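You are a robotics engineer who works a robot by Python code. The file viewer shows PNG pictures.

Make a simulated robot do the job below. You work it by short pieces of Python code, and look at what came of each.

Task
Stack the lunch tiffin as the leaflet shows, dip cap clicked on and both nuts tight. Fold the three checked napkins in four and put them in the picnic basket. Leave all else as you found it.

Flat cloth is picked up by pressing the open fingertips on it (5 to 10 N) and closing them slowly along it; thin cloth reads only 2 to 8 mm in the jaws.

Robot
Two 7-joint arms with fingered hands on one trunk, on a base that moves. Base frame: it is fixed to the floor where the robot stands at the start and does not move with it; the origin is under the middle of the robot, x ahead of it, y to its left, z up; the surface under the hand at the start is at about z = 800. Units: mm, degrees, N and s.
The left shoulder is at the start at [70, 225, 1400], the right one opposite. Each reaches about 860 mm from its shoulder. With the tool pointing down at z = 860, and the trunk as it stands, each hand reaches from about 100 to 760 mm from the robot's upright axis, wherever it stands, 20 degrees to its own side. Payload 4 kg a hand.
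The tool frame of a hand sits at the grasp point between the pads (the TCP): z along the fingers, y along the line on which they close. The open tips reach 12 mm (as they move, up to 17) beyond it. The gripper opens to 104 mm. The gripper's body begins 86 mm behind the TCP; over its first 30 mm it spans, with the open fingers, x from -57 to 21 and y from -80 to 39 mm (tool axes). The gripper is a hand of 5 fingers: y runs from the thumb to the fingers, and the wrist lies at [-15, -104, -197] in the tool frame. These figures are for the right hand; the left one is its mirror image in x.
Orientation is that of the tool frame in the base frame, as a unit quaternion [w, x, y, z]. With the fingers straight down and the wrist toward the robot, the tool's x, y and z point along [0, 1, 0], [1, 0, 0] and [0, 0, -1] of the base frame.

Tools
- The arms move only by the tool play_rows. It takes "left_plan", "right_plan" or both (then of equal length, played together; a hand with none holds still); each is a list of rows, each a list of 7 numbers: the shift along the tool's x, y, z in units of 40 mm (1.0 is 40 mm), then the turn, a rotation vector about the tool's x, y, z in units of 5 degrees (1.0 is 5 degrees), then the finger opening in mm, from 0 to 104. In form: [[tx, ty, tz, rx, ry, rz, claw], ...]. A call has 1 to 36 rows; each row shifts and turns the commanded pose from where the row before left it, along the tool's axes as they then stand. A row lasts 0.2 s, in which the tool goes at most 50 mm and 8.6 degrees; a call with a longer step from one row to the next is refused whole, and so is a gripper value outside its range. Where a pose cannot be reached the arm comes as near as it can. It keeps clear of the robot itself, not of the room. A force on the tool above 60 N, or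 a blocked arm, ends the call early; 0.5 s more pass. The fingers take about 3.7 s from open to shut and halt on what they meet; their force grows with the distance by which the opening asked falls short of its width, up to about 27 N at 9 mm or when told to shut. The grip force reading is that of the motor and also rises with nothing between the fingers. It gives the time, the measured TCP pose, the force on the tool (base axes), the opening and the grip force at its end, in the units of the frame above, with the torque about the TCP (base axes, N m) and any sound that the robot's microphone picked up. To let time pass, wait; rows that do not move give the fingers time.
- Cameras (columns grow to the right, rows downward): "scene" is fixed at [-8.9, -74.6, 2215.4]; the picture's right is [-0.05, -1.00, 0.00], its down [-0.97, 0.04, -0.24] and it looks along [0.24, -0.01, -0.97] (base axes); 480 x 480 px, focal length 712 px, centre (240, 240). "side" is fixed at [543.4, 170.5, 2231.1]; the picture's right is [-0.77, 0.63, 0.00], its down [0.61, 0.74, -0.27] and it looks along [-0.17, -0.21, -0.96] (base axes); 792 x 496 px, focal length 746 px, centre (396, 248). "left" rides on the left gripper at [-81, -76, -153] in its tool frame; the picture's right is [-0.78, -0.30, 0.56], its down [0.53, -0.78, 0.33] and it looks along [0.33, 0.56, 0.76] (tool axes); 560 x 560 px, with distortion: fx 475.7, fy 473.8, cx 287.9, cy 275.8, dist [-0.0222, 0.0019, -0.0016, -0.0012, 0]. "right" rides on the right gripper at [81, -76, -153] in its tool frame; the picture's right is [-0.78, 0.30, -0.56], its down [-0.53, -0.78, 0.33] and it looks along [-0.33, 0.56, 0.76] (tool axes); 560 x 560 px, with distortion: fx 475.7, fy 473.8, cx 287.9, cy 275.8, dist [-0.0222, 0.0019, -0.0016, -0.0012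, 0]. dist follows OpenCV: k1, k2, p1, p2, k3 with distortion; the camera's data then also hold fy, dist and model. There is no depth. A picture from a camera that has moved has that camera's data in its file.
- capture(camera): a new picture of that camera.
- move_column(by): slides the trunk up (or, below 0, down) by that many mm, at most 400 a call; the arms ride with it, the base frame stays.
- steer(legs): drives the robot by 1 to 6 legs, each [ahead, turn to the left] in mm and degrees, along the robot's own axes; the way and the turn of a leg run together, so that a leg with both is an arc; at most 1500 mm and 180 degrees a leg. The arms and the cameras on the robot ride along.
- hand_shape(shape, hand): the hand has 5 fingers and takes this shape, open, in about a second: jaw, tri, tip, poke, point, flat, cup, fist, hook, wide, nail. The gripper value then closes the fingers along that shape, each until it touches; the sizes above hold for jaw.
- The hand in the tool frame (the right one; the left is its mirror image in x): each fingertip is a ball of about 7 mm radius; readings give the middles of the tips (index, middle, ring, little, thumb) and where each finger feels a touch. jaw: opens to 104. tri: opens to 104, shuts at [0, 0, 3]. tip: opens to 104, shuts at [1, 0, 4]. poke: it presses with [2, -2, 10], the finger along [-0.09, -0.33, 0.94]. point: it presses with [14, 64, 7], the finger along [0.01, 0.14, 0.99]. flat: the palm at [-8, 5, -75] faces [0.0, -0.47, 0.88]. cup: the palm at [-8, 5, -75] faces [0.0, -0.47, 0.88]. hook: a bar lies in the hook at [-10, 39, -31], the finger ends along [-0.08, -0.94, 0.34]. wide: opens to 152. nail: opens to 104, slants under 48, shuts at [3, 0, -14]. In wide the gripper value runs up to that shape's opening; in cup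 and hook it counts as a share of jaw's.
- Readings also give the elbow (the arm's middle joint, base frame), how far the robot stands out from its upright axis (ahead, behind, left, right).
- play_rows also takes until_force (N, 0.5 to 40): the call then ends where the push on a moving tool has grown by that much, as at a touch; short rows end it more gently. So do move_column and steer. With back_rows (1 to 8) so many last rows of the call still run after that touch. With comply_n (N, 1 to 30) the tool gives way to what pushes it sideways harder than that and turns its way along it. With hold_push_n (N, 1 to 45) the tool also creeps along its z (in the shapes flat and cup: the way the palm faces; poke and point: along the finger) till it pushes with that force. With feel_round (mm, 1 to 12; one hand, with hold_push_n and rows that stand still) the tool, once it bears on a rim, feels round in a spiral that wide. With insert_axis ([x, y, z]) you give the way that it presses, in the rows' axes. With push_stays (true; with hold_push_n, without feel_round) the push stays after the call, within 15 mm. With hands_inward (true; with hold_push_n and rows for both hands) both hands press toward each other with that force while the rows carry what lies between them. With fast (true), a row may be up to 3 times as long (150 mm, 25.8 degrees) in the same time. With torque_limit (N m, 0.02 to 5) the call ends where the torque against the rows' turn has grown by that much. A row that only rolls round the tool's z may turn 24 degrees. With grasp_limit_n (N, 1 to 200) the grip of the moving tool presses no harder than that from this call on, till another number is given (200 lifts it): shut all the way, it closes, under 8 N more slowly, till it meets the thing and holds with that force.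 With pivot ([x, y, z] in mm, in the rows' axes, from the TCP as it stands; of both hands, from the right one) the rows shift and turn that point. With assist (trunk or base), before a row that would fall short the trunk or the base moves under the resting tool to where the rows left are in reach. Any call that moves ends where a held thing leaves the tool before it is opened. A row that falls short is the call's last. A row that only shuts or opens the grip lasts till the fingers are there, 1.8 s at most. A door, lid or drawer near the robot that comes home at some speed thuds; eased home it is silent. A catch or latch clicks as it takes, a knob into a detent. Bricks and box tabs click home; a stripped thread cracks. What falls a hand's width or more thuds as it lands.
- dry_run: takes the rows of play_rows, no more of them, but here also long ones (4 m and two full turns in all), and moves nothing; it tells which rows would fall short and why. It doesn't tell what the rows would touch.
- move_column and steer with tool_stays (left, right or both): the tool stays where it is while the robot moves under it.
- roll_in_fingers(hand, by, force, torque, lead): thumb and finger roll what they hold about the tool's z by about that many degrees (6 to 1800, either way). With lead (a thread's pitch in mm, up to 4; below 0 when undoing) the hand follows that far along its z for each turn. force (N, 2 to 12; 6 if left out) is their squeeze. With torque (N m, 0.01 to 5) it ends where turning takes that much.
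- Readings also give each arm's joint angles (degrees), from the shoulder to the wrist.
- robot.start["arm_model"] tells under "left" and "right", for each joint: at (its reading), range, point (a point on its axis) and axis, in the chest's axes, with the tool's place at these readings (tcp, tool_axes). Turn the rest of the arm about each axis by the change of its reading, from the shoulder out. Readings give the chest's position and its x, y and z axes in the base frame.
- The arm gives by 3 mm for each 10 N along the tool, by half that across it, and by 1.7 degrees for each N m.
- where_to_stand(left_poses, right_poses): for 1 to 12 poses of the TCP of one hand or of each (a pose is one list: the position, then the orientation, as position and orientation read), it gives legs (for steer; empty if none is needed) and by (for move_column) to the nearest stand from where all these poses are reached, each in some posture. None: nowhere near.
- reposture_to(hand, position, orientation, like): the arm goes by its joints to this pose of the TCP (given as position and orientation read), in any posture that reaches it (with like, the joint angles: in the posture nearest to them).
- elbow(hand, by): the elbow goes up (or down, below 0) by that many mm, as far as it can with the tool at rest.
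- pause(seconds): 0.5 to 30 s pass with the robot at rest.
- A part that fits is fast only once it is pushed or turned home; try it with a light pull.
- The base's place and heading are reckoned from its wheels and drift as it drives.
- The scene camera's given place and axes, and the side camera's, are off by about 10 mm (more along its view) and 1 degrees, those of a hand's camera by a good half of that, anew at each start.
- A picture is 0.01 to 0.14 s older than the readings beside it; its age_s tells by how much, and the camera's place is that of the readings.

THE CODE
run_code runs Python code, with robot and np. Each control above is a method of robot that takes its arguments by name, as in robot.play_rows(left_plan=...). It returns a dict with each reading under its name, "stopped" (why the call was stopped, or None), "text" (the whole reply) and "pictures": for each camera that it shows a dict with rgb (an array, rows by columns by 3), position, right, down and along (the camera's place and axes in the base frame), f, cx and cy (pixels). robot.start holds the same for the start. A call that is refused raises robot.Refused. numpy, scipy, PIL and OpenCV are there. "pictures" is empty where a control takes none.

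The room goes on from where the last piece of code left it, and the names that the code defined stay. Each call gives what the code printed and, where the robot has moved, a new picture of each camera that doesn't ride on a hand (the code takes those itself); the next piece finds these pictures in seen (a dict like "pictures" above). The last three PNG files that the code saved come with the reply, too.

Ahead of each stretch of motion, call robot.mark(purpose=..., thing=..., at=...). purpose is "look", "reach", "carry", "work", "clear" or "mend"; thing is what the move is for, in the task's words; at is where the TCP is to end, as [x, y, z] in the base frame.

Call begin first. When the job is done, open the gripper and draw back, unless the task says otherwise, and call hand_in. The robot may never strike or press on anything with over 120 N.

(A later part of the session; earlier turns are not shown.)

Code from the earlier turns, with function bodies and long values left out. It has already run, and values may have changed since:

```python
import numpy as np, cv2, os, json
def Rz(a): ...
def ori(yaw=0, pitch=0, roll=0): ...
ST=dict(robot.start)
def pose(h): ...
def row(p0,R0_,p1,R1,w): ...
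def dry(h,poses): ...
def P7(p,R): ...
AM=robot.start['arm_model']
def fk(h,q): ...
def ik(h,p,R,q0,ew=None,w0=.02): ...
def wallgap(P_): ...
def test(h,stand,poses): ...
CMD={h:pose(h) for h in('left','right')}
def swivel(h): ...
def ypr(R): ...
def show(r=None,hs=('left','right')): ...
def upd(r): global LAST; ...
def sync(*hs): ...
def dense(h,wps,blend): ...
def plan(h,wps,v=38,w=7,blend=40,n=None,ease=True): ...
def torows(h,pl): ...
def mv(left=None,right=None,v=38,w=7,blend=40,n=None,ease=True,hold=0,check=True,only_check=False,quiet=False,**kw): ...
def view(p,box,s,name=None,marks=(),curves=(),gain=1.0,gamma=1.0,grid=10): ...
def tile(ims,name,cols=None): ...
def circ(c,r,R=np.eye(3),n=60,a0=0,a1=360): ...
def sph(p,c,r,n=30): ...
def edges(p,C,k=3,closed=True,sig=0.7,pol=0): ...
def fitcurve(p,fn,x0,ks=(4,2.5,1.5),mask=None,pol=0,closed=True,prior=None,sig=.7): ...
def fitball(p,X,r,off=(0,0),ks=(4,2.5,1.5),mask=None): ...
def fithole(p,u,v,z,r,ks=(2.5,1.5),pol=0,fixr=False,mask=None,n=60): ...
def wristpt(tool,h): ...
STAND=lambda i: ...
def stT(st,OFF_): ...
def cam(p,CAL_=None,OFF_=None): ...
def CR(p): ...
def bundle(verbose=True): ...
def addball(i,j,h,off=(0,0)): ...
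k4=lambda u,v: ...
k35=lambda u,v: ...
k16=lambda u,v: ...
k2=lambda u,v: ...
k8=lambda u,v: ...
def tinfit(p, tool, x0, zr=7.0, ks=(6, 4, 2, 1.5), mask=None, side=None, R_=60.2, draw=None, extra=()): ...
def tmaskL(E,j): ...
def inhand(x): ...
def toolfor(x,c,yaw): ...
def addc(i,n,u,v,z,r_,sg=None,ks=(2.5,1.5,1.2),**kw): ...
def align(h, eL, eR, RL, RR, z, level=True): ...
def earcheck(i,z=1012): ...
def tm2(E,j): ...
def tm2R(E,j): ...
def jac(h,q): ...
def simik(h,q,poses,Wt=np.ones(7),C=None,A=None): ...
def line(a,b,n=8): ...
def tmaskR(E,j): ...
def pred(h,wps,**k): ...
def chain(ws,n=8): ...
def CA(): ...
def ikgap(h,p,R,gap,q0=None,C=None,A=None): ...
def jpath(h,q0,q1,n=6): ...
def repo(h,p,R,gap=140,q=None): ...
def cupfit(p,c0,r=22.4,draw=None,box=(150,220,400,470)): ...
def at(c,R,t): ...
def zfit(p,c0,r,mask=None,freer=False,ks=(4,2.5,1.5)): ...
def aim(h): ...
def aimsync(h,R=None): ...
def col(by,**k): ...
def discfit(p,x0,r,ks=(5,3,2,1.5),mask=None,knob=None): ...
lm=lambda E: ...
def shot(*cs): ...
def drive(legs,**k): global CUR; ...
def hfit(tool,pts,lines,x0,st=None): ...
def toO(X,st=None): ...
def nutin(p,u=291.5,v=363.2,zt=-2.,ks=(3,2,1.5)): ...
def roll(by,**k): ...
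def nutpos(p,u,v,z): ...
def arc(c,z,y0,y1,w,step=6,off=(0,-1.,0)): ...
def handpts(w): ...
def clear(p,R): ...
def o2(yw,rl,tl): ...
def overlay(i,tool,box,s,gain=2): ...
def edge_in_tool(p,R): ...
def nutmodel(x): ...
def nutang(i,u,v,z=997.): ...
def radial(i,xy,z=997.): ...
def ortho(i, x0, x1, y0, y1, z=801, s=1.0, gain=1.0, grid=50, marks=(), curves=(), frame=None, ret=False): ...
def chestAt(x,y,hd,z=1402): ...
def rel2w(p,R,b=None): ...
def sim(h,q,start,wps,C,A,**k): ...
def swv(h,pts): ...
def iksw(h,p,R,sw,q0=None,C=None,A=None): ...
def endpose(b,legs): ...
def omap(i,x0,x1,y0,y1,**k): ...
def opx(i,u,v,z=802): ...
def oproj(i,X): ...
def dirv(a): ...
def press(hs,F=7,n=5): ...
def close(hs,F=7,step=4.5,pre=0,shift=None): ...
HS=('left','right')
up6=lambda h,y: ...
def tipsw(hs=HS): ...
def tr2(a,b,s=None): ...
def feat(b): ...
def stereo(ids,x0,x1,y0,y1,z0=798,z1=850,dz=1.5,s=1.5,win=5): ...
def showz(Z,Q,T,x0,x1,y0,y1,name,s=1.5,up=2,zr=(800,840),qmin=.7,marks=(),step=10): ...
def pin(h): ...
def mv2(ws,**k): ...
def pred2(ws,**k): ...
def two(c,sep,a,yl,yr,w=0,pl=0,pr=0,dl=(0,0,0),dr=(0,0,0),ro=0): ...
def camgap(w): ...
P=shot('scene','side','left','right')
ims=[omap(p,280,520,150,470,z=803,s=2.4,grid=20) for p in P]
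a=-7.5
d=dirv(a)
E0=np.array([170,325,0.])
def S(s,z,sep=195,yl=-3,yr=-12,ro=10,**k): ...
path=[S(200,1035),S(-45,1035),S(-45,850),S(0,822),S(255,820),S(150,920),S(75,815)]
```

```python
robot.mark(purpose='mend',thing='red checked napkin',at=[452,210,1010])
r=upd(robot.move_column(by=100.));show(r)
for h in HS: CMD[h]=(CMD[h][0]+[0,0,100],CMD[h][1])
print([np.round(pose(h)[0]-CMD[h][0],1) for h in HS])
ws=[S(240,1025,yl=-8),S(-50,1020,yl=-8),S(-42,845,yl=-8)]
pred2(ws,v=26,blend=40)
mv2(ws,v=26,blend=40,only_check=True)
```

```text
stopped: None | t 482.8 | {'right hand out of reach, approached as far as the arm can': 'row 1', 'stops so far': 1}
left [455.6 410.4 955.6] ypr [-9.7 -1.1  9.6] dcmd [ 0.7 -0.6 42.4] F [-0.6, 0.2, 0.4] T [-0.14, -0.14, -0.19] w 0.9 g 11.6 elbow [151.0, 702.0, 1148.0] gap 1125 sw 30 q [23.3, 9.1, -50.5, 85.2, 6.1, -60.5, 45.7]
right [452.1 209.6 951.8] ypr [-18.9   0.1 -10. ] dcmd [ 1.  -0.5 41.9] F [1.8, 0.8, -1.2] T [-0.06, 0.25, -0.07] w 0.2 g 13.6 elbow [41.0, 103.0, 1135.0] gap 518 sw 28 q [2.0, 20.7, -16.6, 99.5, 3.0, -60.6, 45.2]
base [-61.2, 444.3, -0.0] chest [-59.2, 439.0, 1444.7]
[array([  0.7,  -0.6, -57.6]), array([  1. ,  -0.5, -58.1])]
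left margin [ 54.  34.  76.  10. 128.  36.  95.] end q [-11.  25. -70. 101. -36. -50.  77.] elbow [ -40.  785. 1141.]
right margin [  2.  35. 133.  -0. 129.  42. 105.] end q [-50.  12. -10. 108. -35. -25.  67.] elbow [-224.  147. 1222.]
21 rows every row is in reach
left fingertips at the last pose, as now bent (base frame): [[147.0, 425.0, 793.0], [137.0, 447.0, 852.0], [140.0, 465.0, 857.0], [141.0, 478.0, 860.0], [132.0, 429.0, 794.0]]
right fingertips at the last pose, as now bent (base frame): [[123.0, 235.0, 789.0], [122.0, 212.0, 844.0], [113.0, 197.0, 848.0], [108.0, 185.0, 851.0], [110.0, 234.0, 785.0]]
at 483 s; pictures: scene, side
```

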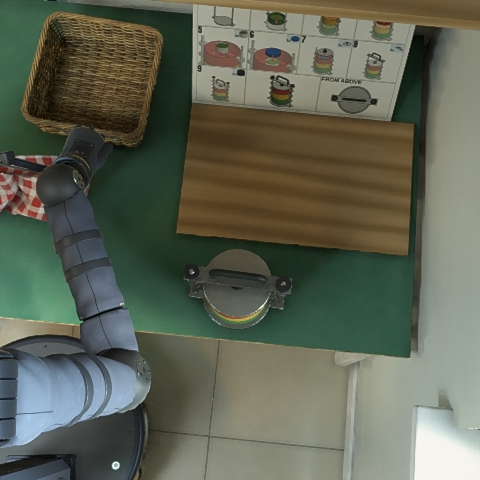

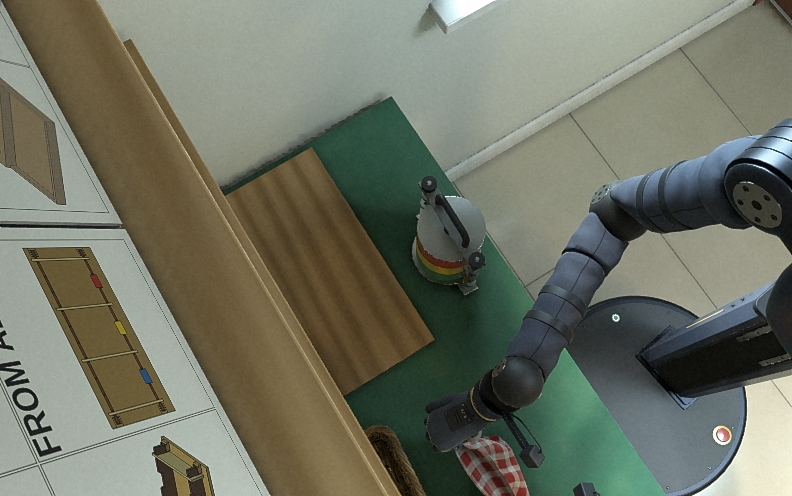

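```python
for h in HS: CMD[h]=(CMD[h][0]+[0,0,-57.6],CMD[h][1])
print([np.round(pose(h)[0]-CMD[h][0],1) for h in HS])
print(AM['right']['range'])
for z2 in (1000,975,950):
    ws=[S(240,1020,yl=-8),S(100,1020,yl=-8),S(-55,z2,yl=-8),S(-42,845,yl=-8)]
    print(z2);pred2(ws,v=26,blend=40)
    mv2(ws,v=26,blend=40,only_check=True)
```

```text
[array([ 0.7, -0.6, -0. ]), array([ 1. , -0.5, -0.5])]
[[-66.0, 170.0], [-23.0, 147.0], [-147.0, 147.0], [2.0, 144.0], [-164.0, 164.0], [-115.0, 115.0], [-172.0, 172.0]]
1000
left margin [ 53.  33.  76.  13. 128.  37.  96.] end q [-11.  25. -69. 101. -36. -50.  76.] elbow [ -43.  784. 1141.]
right margin [  3.  35. 131.   3. 129.  43. 106.] end q [-50.  12. -10. 108. -35. -25.  66.] elbow [-224.  147. 1222.]
22 rows every row is in reach
left fingertips at the last pose, as now bent (base frame): [[148.0, 424.0, 850.0], [138.0, 446.0, 909.0], [141.0, 464.0, 914.0], [143.0, 477.0, 917.0], [133.0, 428.0, 851.0]]
right fingertips at the last pose, as now bent (base frame): [[123.0, 235.0, 847.0], [122.0, 212.0, 902.0], [113.0, 196.0, 906.0], [108.0, 185.0, 908.0], [111.0, 234.0, 843.0]]
975
left margin [ 52.  33.  77.  16. 128.  38.  97.] end q [-12.  24. -69. 101. -36. -50.  75.] elbow [ -46.  783. 1141.]
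right margin [  5.  35. 131.   5. 129.  43. 106.] end q [-50.  12. -10. 108. -35. -25.  66.] elbow [-224.  148. 1222.]
21 rows every row is in reach
left fingertips at the last pose, as now bent (base frame): [[147.0, 424.0, 850.0], [138.0, 446.0, 909.0], [141.0, 464.0, 914.0], [142.0, 477.0, 917.0], [133.0, 428.0, 851.0]]
right fingertips at the last pose, as now bent (base frame): [[123.0, 235.0, 847.0], [122.0, 212.0, 902.0], [113.0, 196.0, 906.0], [108.0, 185.0, 909.0], [111.0, 234.0, 843.0]]
950
left margin [ 52.  33.  78.  19. 128.  38.  97.] end q [-12.  24. -68. 101. -36. -49.  75.] elbow [ -48.  782. 1142.]
right margin [  7.  35. 131.   7. 130.  43. 106.] end q [-50.  12. -10. 108. -34. -25.  66.] elbow [-225.  149. 1222.]
21 rows every row is in reach
left fingertips at the last pose, as now bent (base frame): [[148.0, 424.0, 850.0], [138.0, 446.0, 909.0], [141.0, 464.0, 914.0], [142.0, 477.0, 917.0], [133.0, 428.0, 851.0]]
right fingertips at the last pose, as now bent (base frame): [[123.0, 235.0, 847.0], [122.0, 212.0, 902.0], [113.0, 196.0, 906.0], [108.0, 184.0, 909.0], [111.0, 234.0, 843.0]]
at 483 s; pictures: scene, side
```

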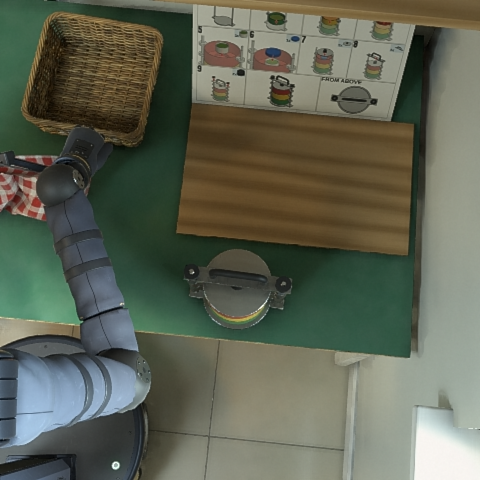

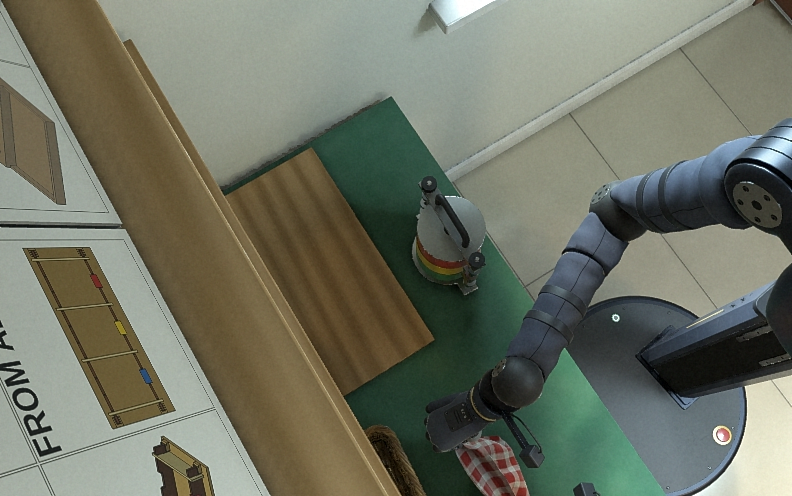

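```python
ws=[S(240,1020,yl=-8),S(100,1018,yl=-8),S(-55,965,yl=-8),S(-42,848,yl=-8)]
robot.mark(purpose='mend',thing='red checked napkin',at=[float(x) for x in ws[-1][1][0]])
r=mv2(ws,v=22,blend=40)
def look(box0=(0,200,200,400),box1=(450,330,700,496)):
    global P
    P=shot('scene','side','left','right')
    tile([view(P[0],box0,3.3,grid=20),view(P[1],box1,3.3,grid=20,gain=1.2)],'a.png')
    tile([view(P[2],(0,0,560,560),1.3,grid=50),view(P[3],(0,0,560,560),1.3,grid=50)],'b.png')
look()
```

```text
stopped: None | t 488.2 | {"left joints allow a turn about the tool's z of": [220.0, -70.0], "right joints allow a turn about the tool's z of": [30.0, -310.0], 'stops so far': 1}
left [134.  428.5 856.7] ypr [-14.9  -1.   10.1] dcmd [-1.4 -1.3  5.5] F [0.4, -0.6, 2.3] T [0.2, 0.21, -0.09] w 0.9 g 12.1 elbow [-44.0, 784.0, 1141.0] gap 1181 sw -6 q [-11.3, 24.5, -69.1, 103.4, -33.9, -52.1, 74.2]
right [129.9 228.6 848.1] ypr [-19.4   0.2 -10. ] dcmd [0.3 0.2 0.2] F [-0.1, 1.9, -0.5] T [-0.22, 0.05, -0.08] w 0.2 g 13.7 elbow [-227.0, 151.0, 1223.0] gap 531 sw -26 q [-50.5, 11.6, -9.8, 108.8, -34.0, -24.8, 65.1]
base [-61.2, 444.3, -0.0] chest [-60.0, 439.3, 1444.7]
shots [(273, 'scene'), (274, 'side'), (275, 'left'), (276, 'right')]
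at 488 s; pictures: scene, side, a.png, b.png
```

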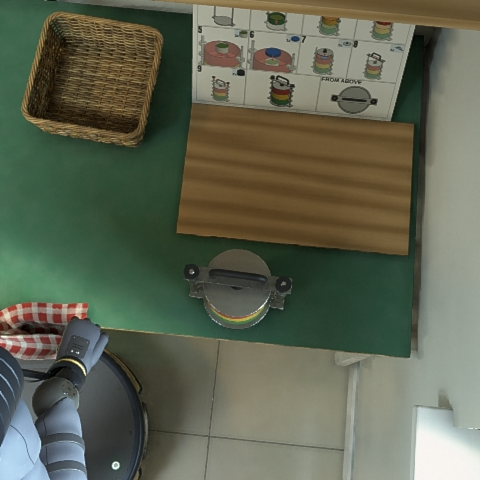

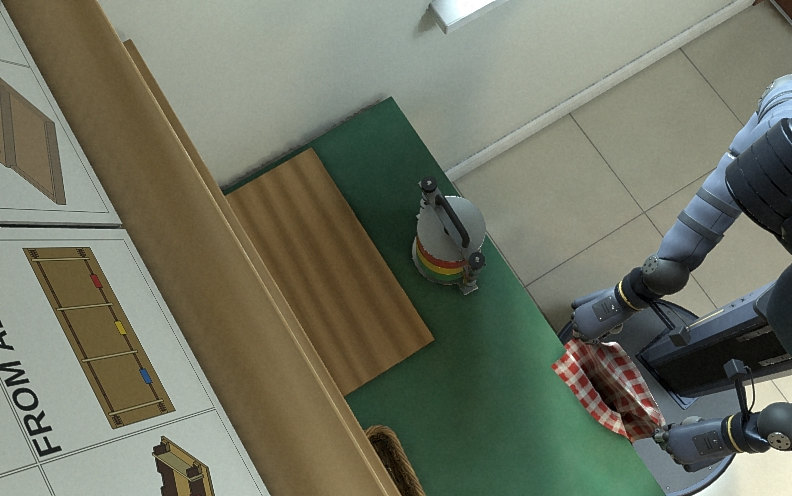

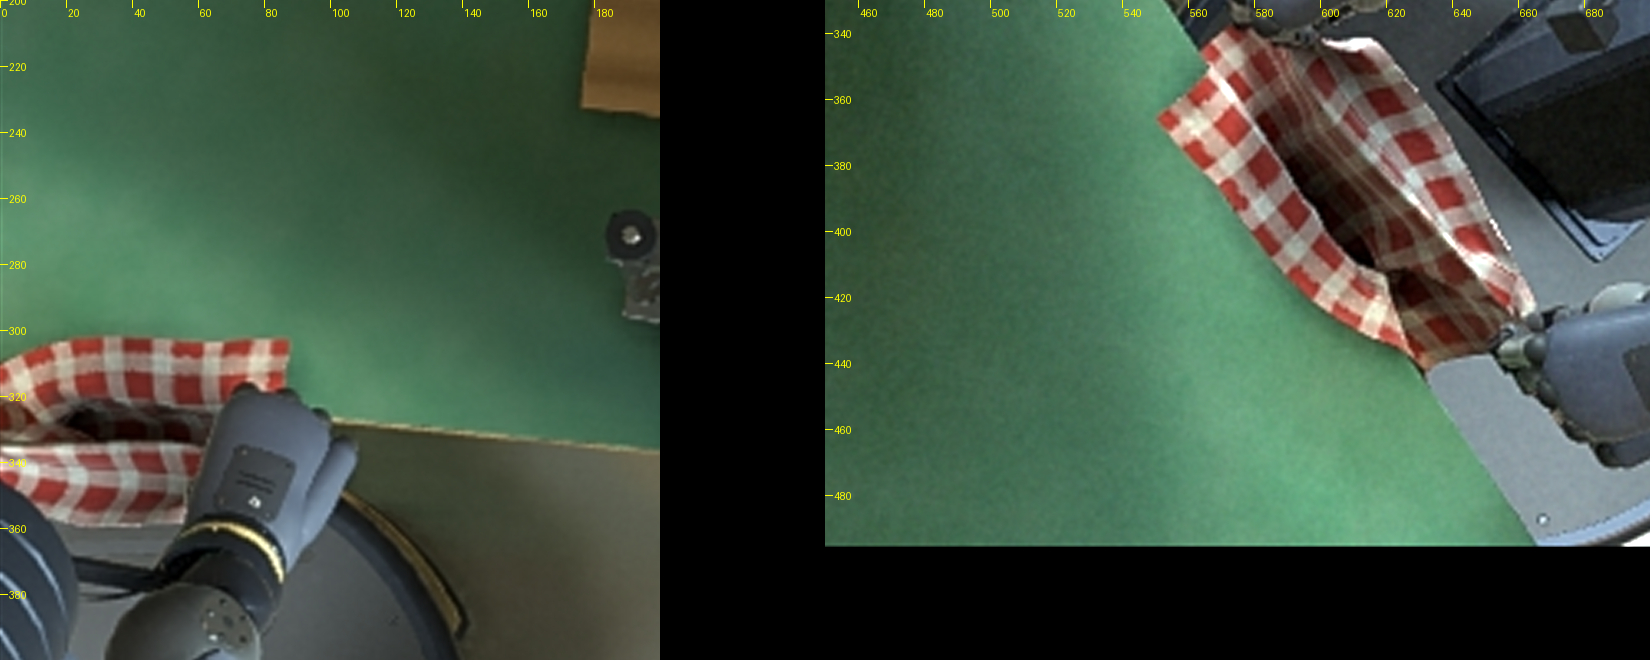

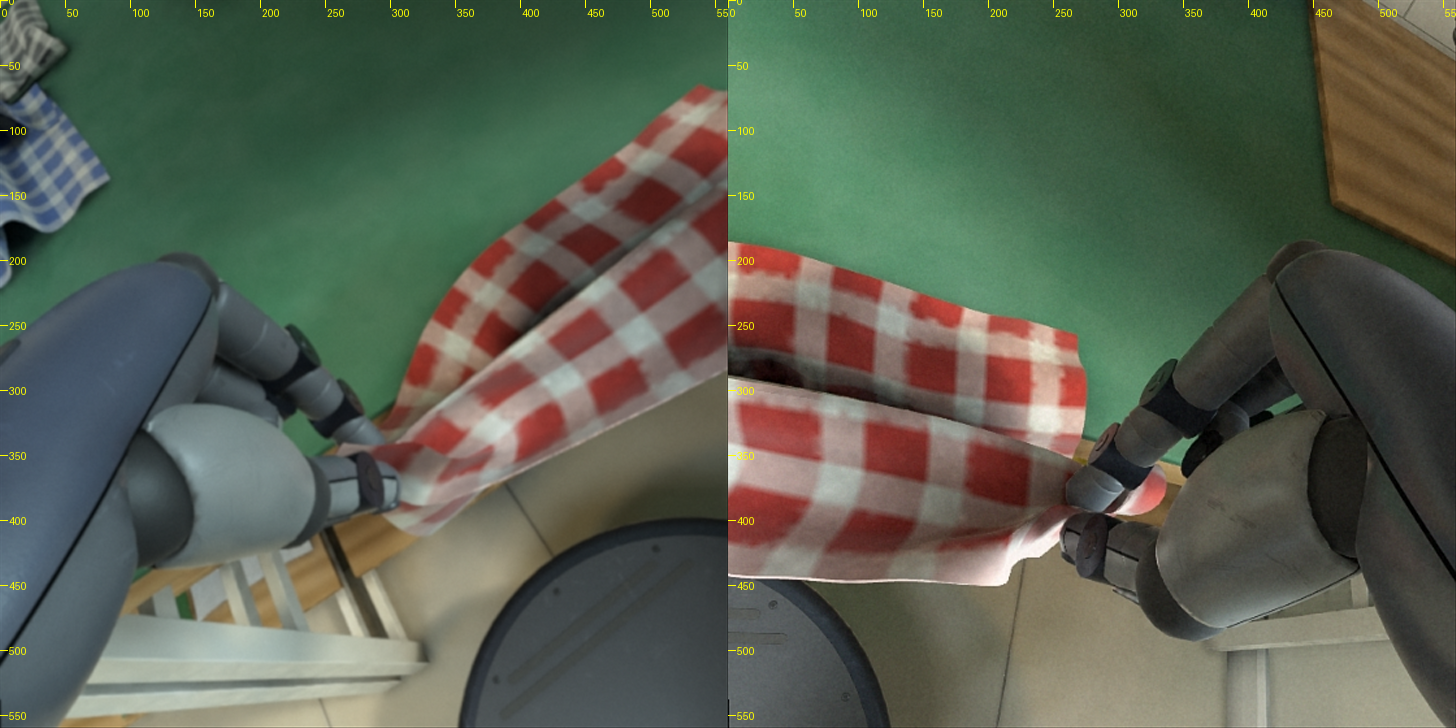

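```python
print(ori(0,10,0)[:,2],ori(0,0,10)[:,2]);print([np.round(pose(h)[0]-CMD[h][0],1) for h in HS])
sg=-1 if ori(0,10,0)[0,2]>0 else 1
for (s_,z_,p_) in((-150,955,25),(-170,930,30),(-120,985,20)):
    ws=[S(s_,z_,yl=-8,pl=sg*p_,pr=sg*p_),S(-50,835,yl=-8)]
    print(s_,z_,[camgap(w) for w in ws]);pred2(ws,v=22,blend=10)
    mv2(ws,v=22,blend=10,only_check=True)
```

```text
[ 0.2  0.  -1. ] [ 0.  -0.2 -1. ]
[array([-1.4, -1.3,  5.5]), array([0.3, 0.2, 0.2])]
-150 955 [107, 99]
left margin [ 53.  47.  75.  17. 126.  33.  95.] end q [-12.  24. -69.  99. -38. -48.  77.] elbow [ -50.  782. 1141.]
right margin [  3.  33. 132.  10. 128.  65. 106.] end q [-50.  10.  -9. 106. -36. -22.  66.] elbow [-227.  159. 1222.]
16 rows every row is in reach
left fingertips at the last pose, as now bent (base frame): [[139.0, 426.0, 841.0], [130.0, 448.0, 900.0], [133.0, 466.0, 905.0], [134.0, 478.0, 907.0], [125.0, 430.0, 841.0]]
right fingertips at the last pose, as now bent (base frame): [[115.0, 236.0, 837.0], [114.0, 214.0, 892.0], [105.0, 198.0, 896.0], [100.0, 186.0, 899.0], [103.0, 235.0, 833.0]]
-170 930 [107, 99]
left margin [ 53.  47.  75.  21. 126.  35.  95.] end q [-13.  24. -69.  99. -38. -48.  77.] elbow [ -51.  781. 1141.]
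right margin [  6.  33. 130.  15. 128.  65. 106.] end q [-50.  10.  -9. 106. -36. -22.  66.] elbow [-227.  159. 1222.]
15 rows every row is in reach
left fingertips at the last pose, as now bent (base frame): [[140.0, 425.0, 841.0], [130.0, 447.0, 900.0], [133.0, 465.0, 905.0], [134.0, 478.0, 908.0], [125.0, 429.0, 841.0]]
right fingertips at the last pose, as now bent (base frame): [[115.0, 236.0, 837.0], [114.0, 214.0, 892.0], [105.0, 198.0, 896.0], [100.0, 186.0, 899.0], [103.0, 235.0, 833.0]]
-120 985 [106, 99]
left margin [ 54.  47.  76.  13. 126.  31.  95.] end q [-12.  24. -69.  99. -38. -48.  77.] elbow [ -50.  782. 1141.]
right margin [  2.  33. 133.   5. 128.  63. 106.] end q [-50.  10.  -9. 106. -36. -22.  66.] elbow [-227.  159. 1222.]
16 rows every row is in reach
left fingertips at the last pose, as now bent (base frame): [[139.0, 425.0, 841.0], [130.0, 447.0, 900.0], [132.0, 465.0, 905.0], [134.0, 478.0, 908.0], [125.0, 429.0, 841.0]]
right fingertips at the last pose, as now bent (base frame): [[115.0, 236.0, 837.0], [114.0, 214.0, 892.0], [105.0, 198.0, 896.0], [100.0, 186.0, 899.0], [103.0, 235.0, 833.0]]
at 488 s; pictures: scene, side
```

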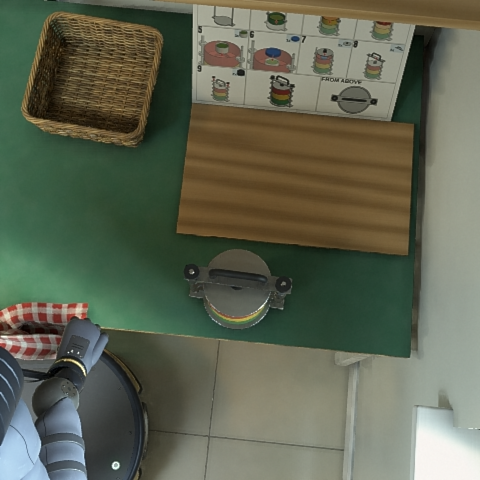

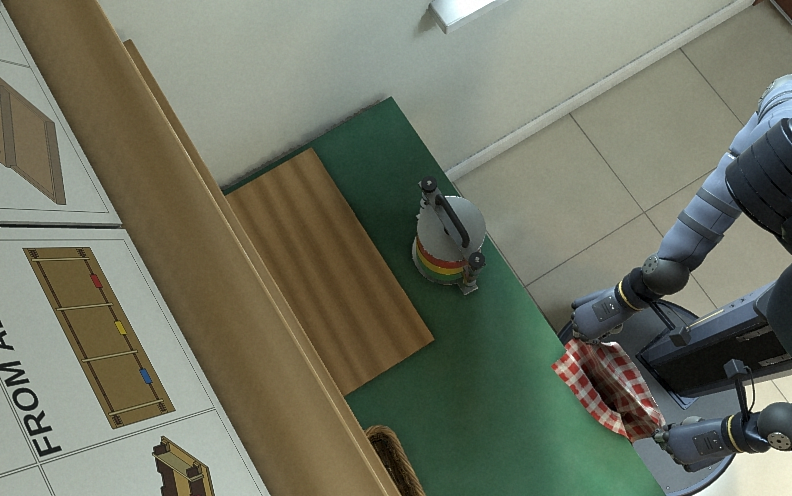

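```python
ws=[S(-175,935,yl=-8,pl=-30,pr=-30),S(-50,838,yl=-8)]
robot.mark(purpose='mend',thing='red checked napkin',at=[float(x) for x in ws[-1][1][0]])
r=mv2(ws,v=18,blend=6)
look()
```

```text
stopped: None | t 492.8 | {"left joints allow a turn about the tool's z of": [220.0, -70.0], "right joints allow a turn about the tool's z of": [30.0, -310.0], 'stops so far': 1}
left [126.1 428.9 846.5] ypr [-15.   -1.1  10. ] dcmd [-1.4 -1.9  5.3] F [-2.5, -2.1, 0.2] T [0.18, -0.3, 0.29] w 0.8 g 12.2 elbow [-48.0, 782.0, 1142.0] gap 1179 sw -8 q [-12.1, 24.2, -69.3, 101.3, -35.7, -50.6, 75.7]
right [121.8 229.5 837.8] ypr [-19.7   0.  -10.2] dcmd [ 0.2  0.  -0.1] F [1.0, 1.8, -1.4] T [-0.12, 0.16, -0.14] w 0.2 g 14.4 elbow [-227.0, 152.0, 1223.0] gap 532 sw -118 q [-50.4, 11.4, -10.1, 106.4, -37.2, -23.2, 68.5]
base [-61.2, 444.3, -0.0] chest [-59.7, 438.9, 1445.0]
shots [(277, 'scene'), (278, 'side'), (279, 'left'), (280, 'right')]
at 493 s; pictures: scene, side, a.png, b.png
```

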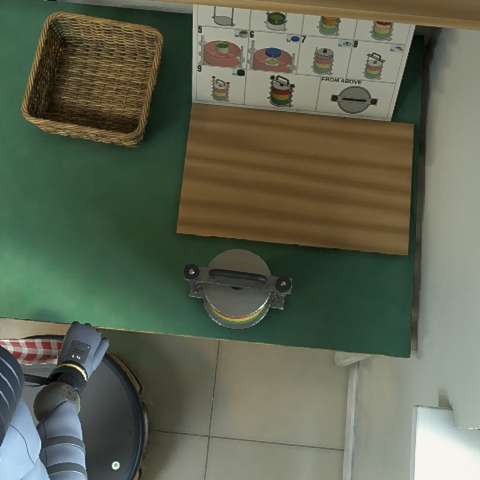

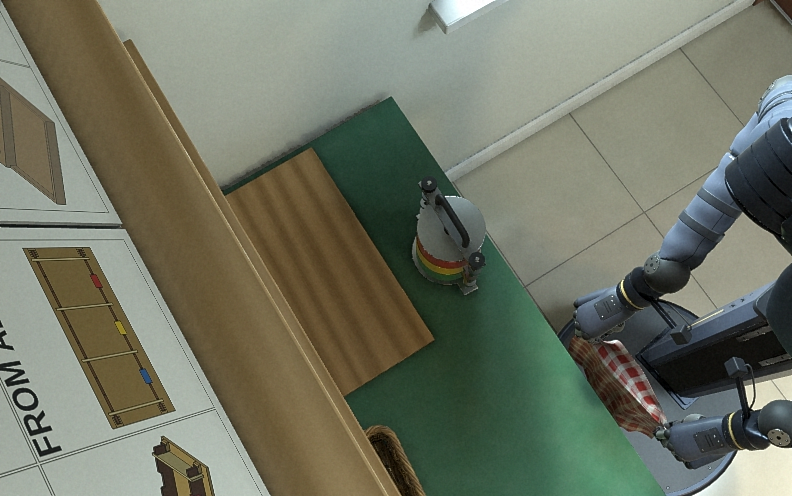

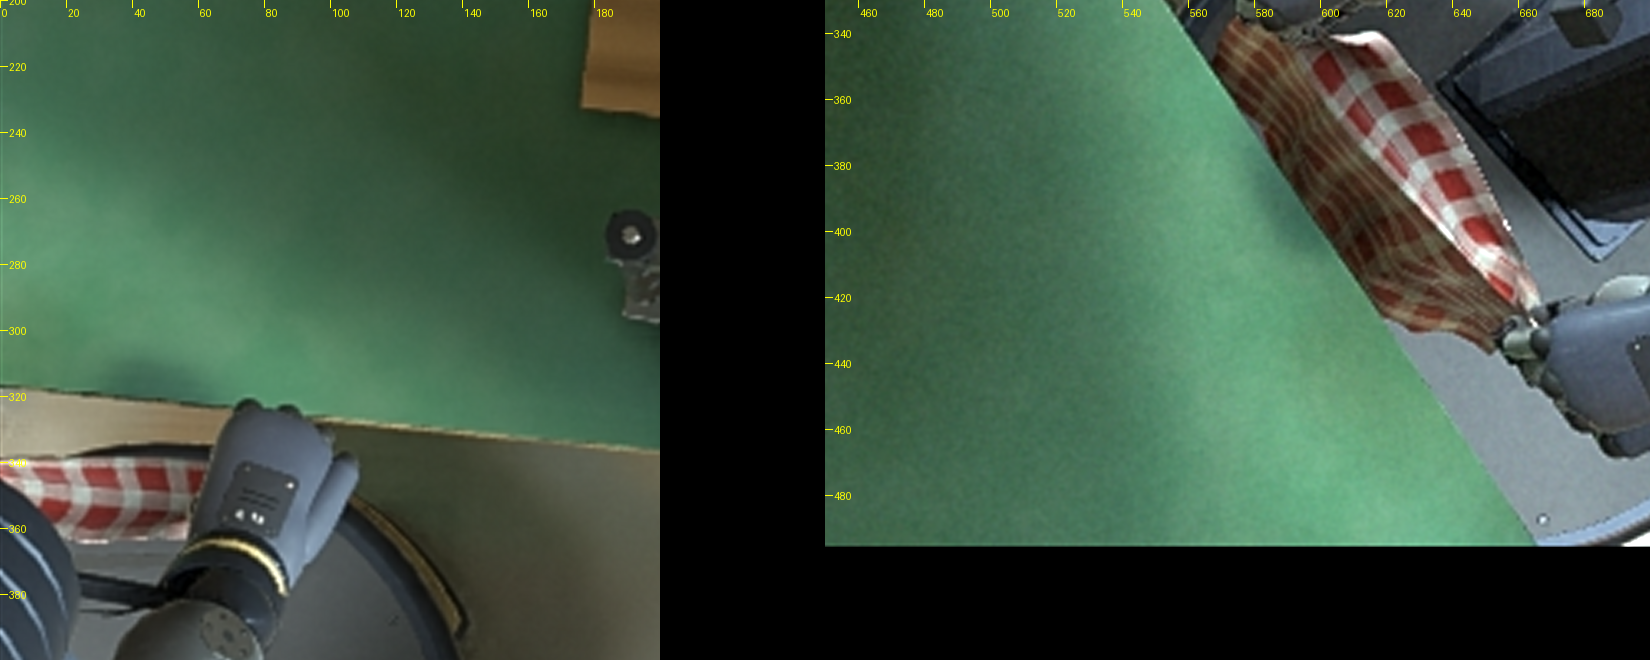

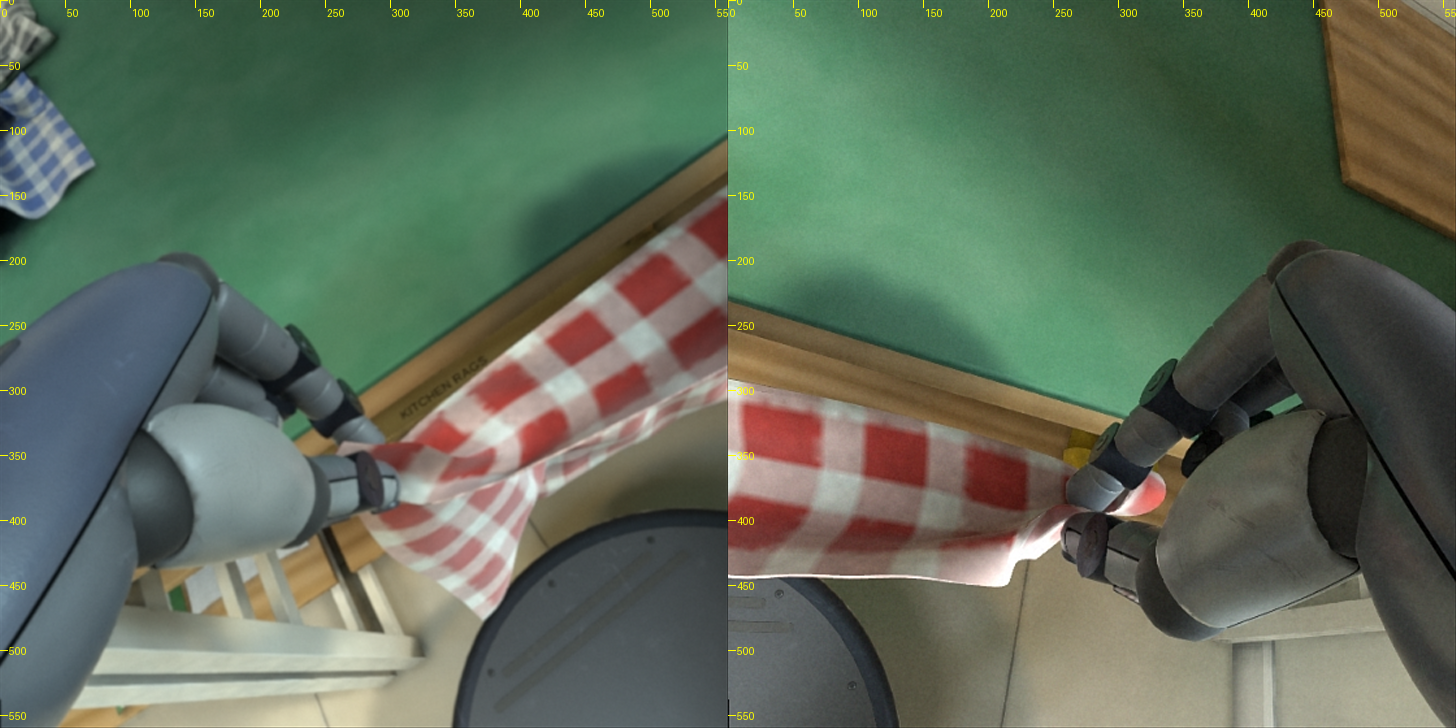

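```python
print(aim('left'),aim('right'))
CMD['left']=(CMD['left'][0]+[-1.4,-1.6,5.3],CMD['left'][1])
ws=[S(-20,824,yl=-8),S(175,820,yl=-6)]
robot.mark(purpose='work',thing='red checked napkin',at=[float(x) for x in ws[-1][1][0]])
r=mv2(ws,v=12,blend=15)
look((0,180,200,380),(430,330,700,496))
tile([omap(p,130,400,170,490,z=803,s=2.2,grid=20) for p in P],'c.png',2)
```

```text
[-0.3  0.3  0.9] [0.2 0.3 0.7]
stopped: None | t 499.3 | {"left joints allow a turn about the tool's z of": [110.0, -50.0], "right joints allow a turn about the tool's z of": [60.0, -330.0], 'stops so far': 1}
left [350.4 402.1 820. ] ypr [-13.3  -0.7   9.8] dcmd [-0.   0.8 -3.2] F [-2.8, 0.3, 1.7] T [0.02, -0.3, 0.04] w 0.8 g 12.1 elbow [102.0, 711.0, 1131.0] gap 1128 sw 32 q [14.9, 11.3, -64.9, 73.8, -8.9, -41.5, 63.9]
right [345.5 199.9 820.1] ypr [-19.7  -0.1 -10.2] dcmd [ 0.8 -0.2  0.2] F [0.2, -0.8, -1.1] T [0.22, 0.05, 0.02] w 0.2 g 14.1 elbow [-40.0, 102.0, 1138.0] gap 507 sw 34 q [-12.8, 21.0, -19.4, 88.4, -10.0, -37.0, 58.2]
base [-61.2, 444.3, -0.0] chest [-59.8, 439.1, 1445.2]
shots [(281, 'scene'), (282, 'side'), (283, 'left'), (284, 'right')]
at 499 s; pictures: scene, side, a.png, b.png, c.png
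```

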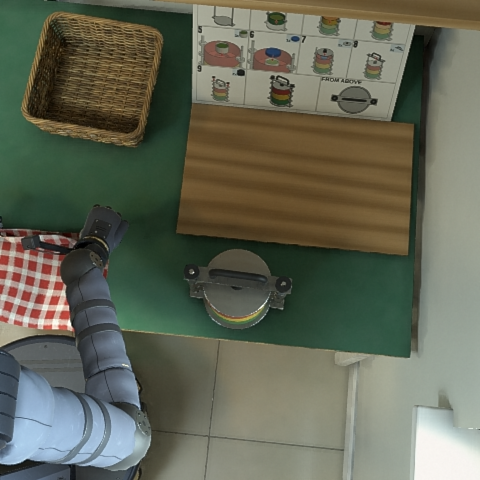

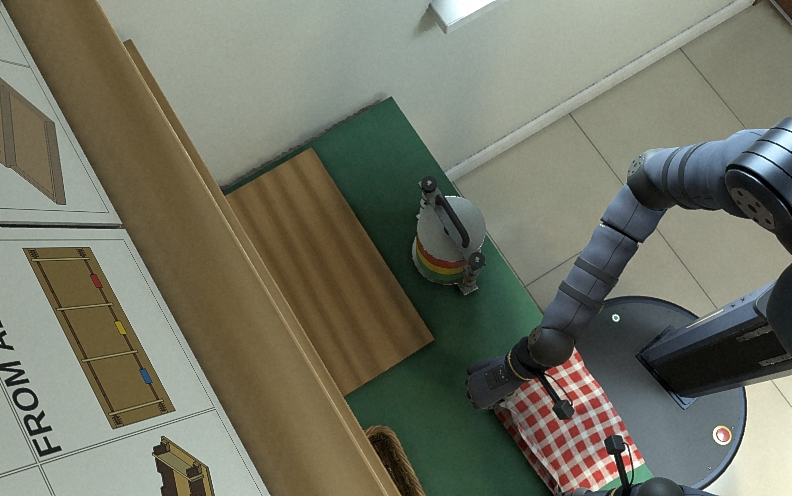

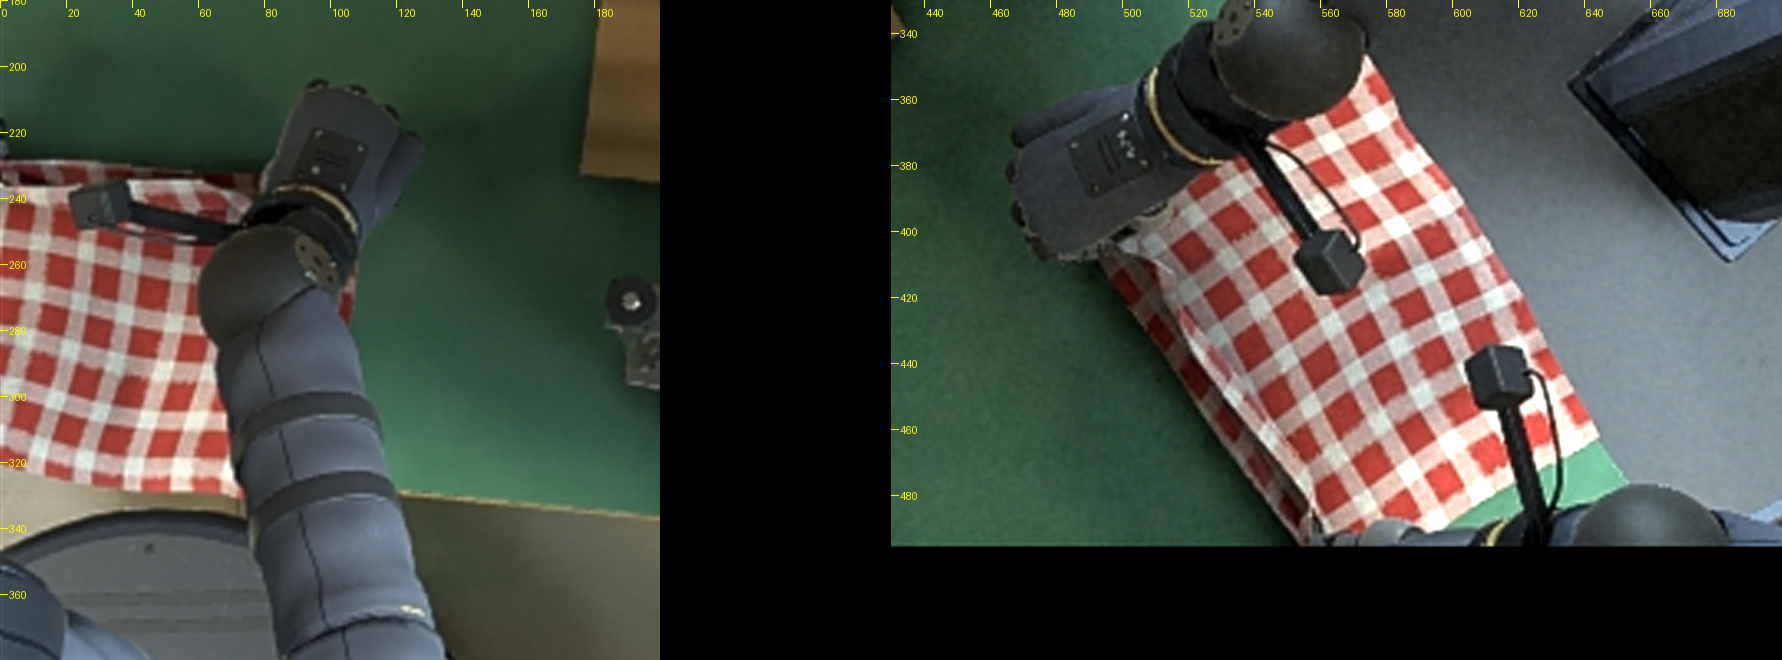

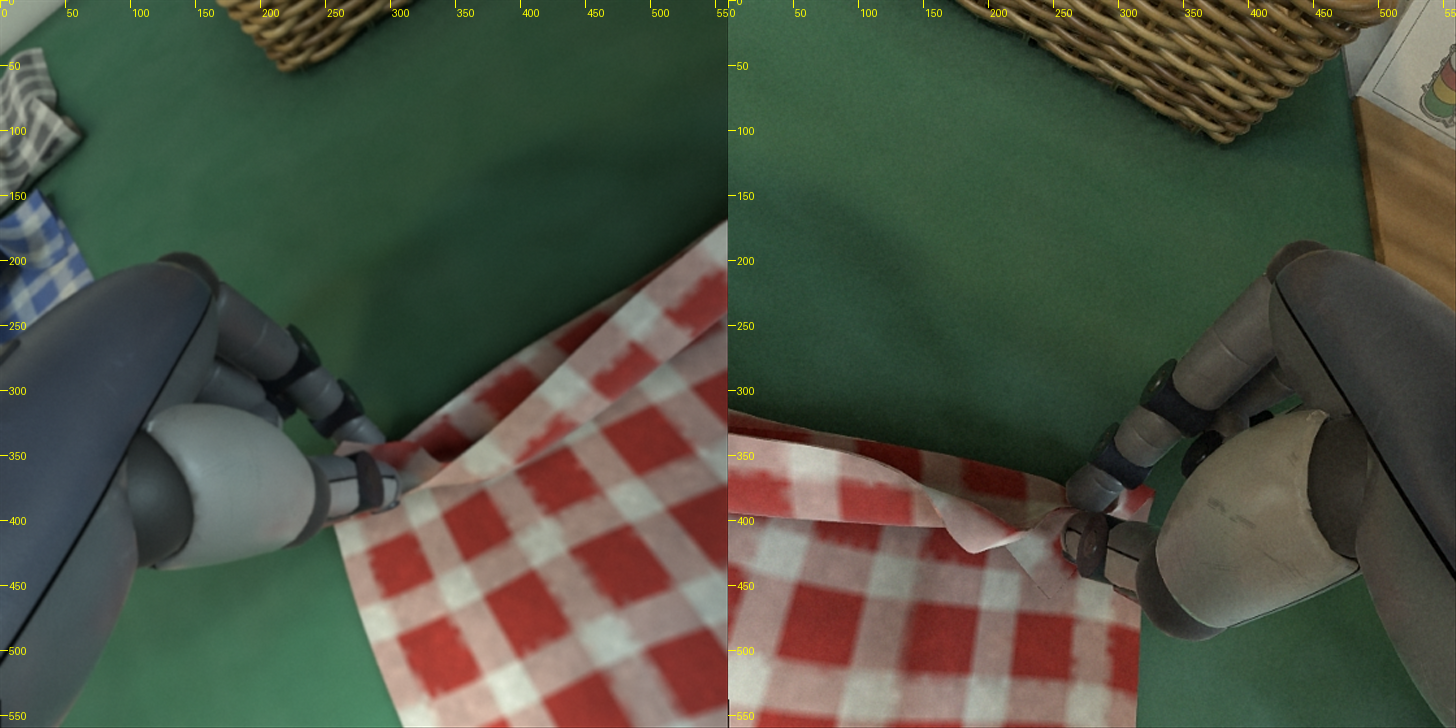

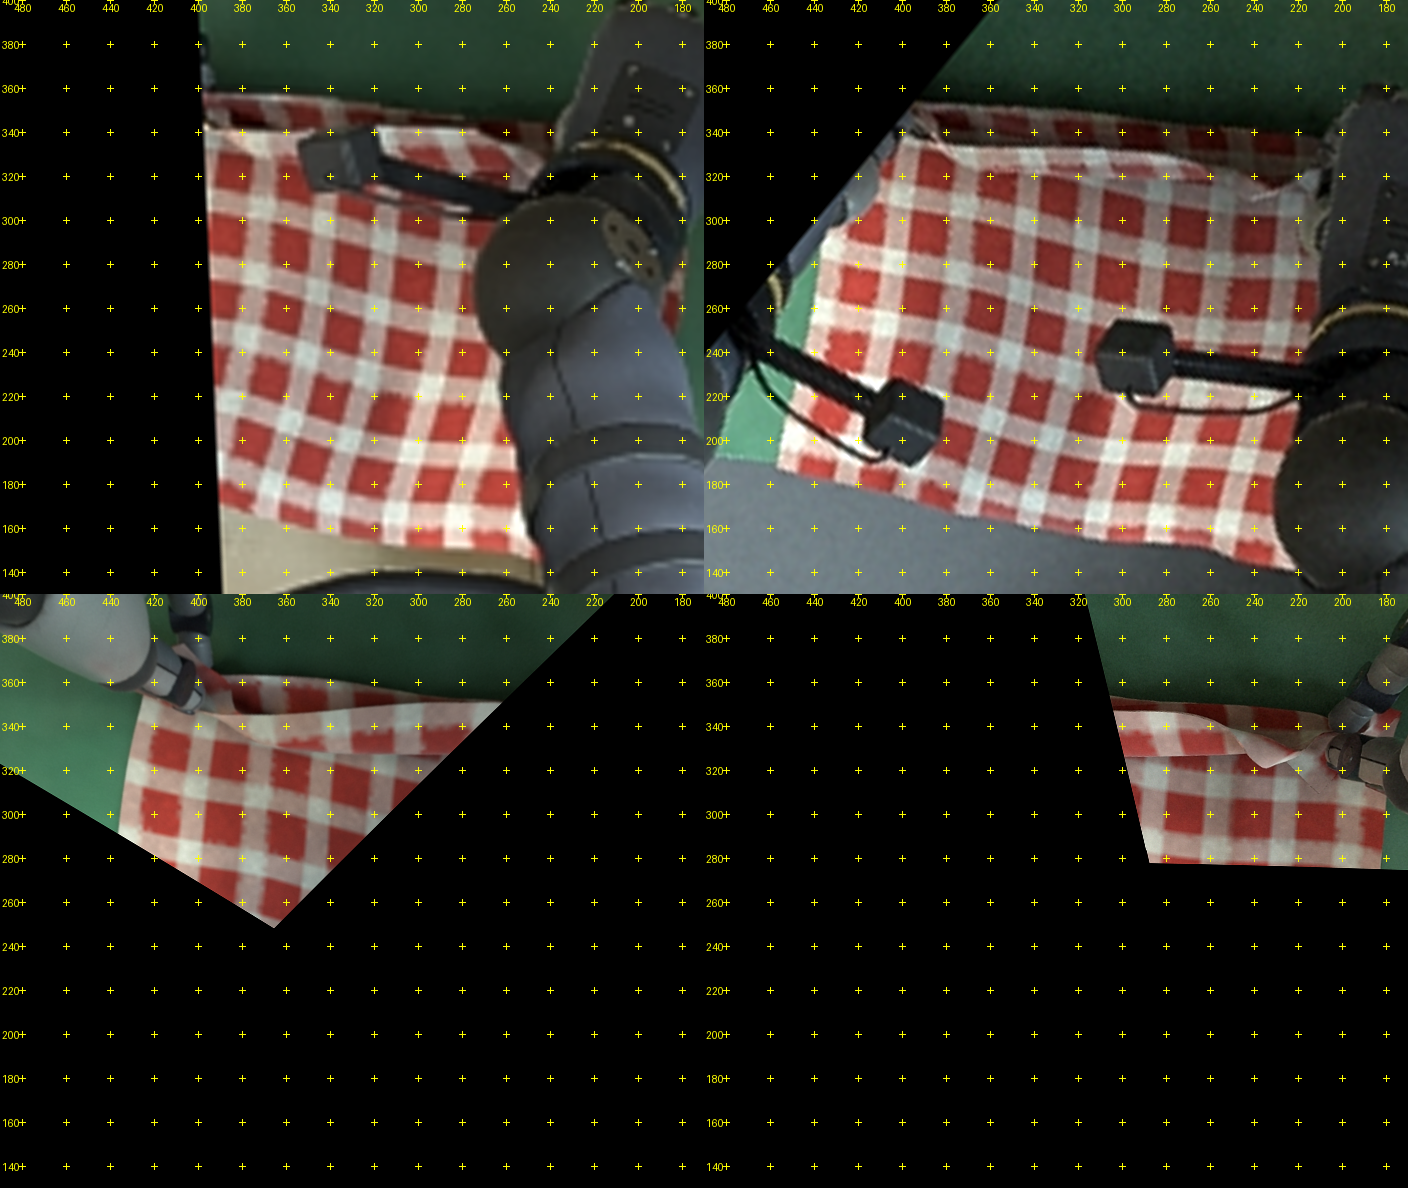

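```python
def edgec(): return [[E0[:2]+dirv(a+90)[:2]*t+[-0,0] for t in(-200,200)]]
omap(P[0],130,380,230,410,z=802,s=4,grid=10,curves=edgec()).save('a.png')
omap(P[1],130,380,200,470,z=802,s=4,grid=10,curves=edgec()).save('b.png')
tile([view(P[2],(240,260,560,560),2.6,grid=20,gain=1.2),view(P[3],(0,260,340,560),2.6,grid=20,gain=1.2)],'c.png')
```

```text
at 499 s; pictures: a.png, b.png, c.png
```

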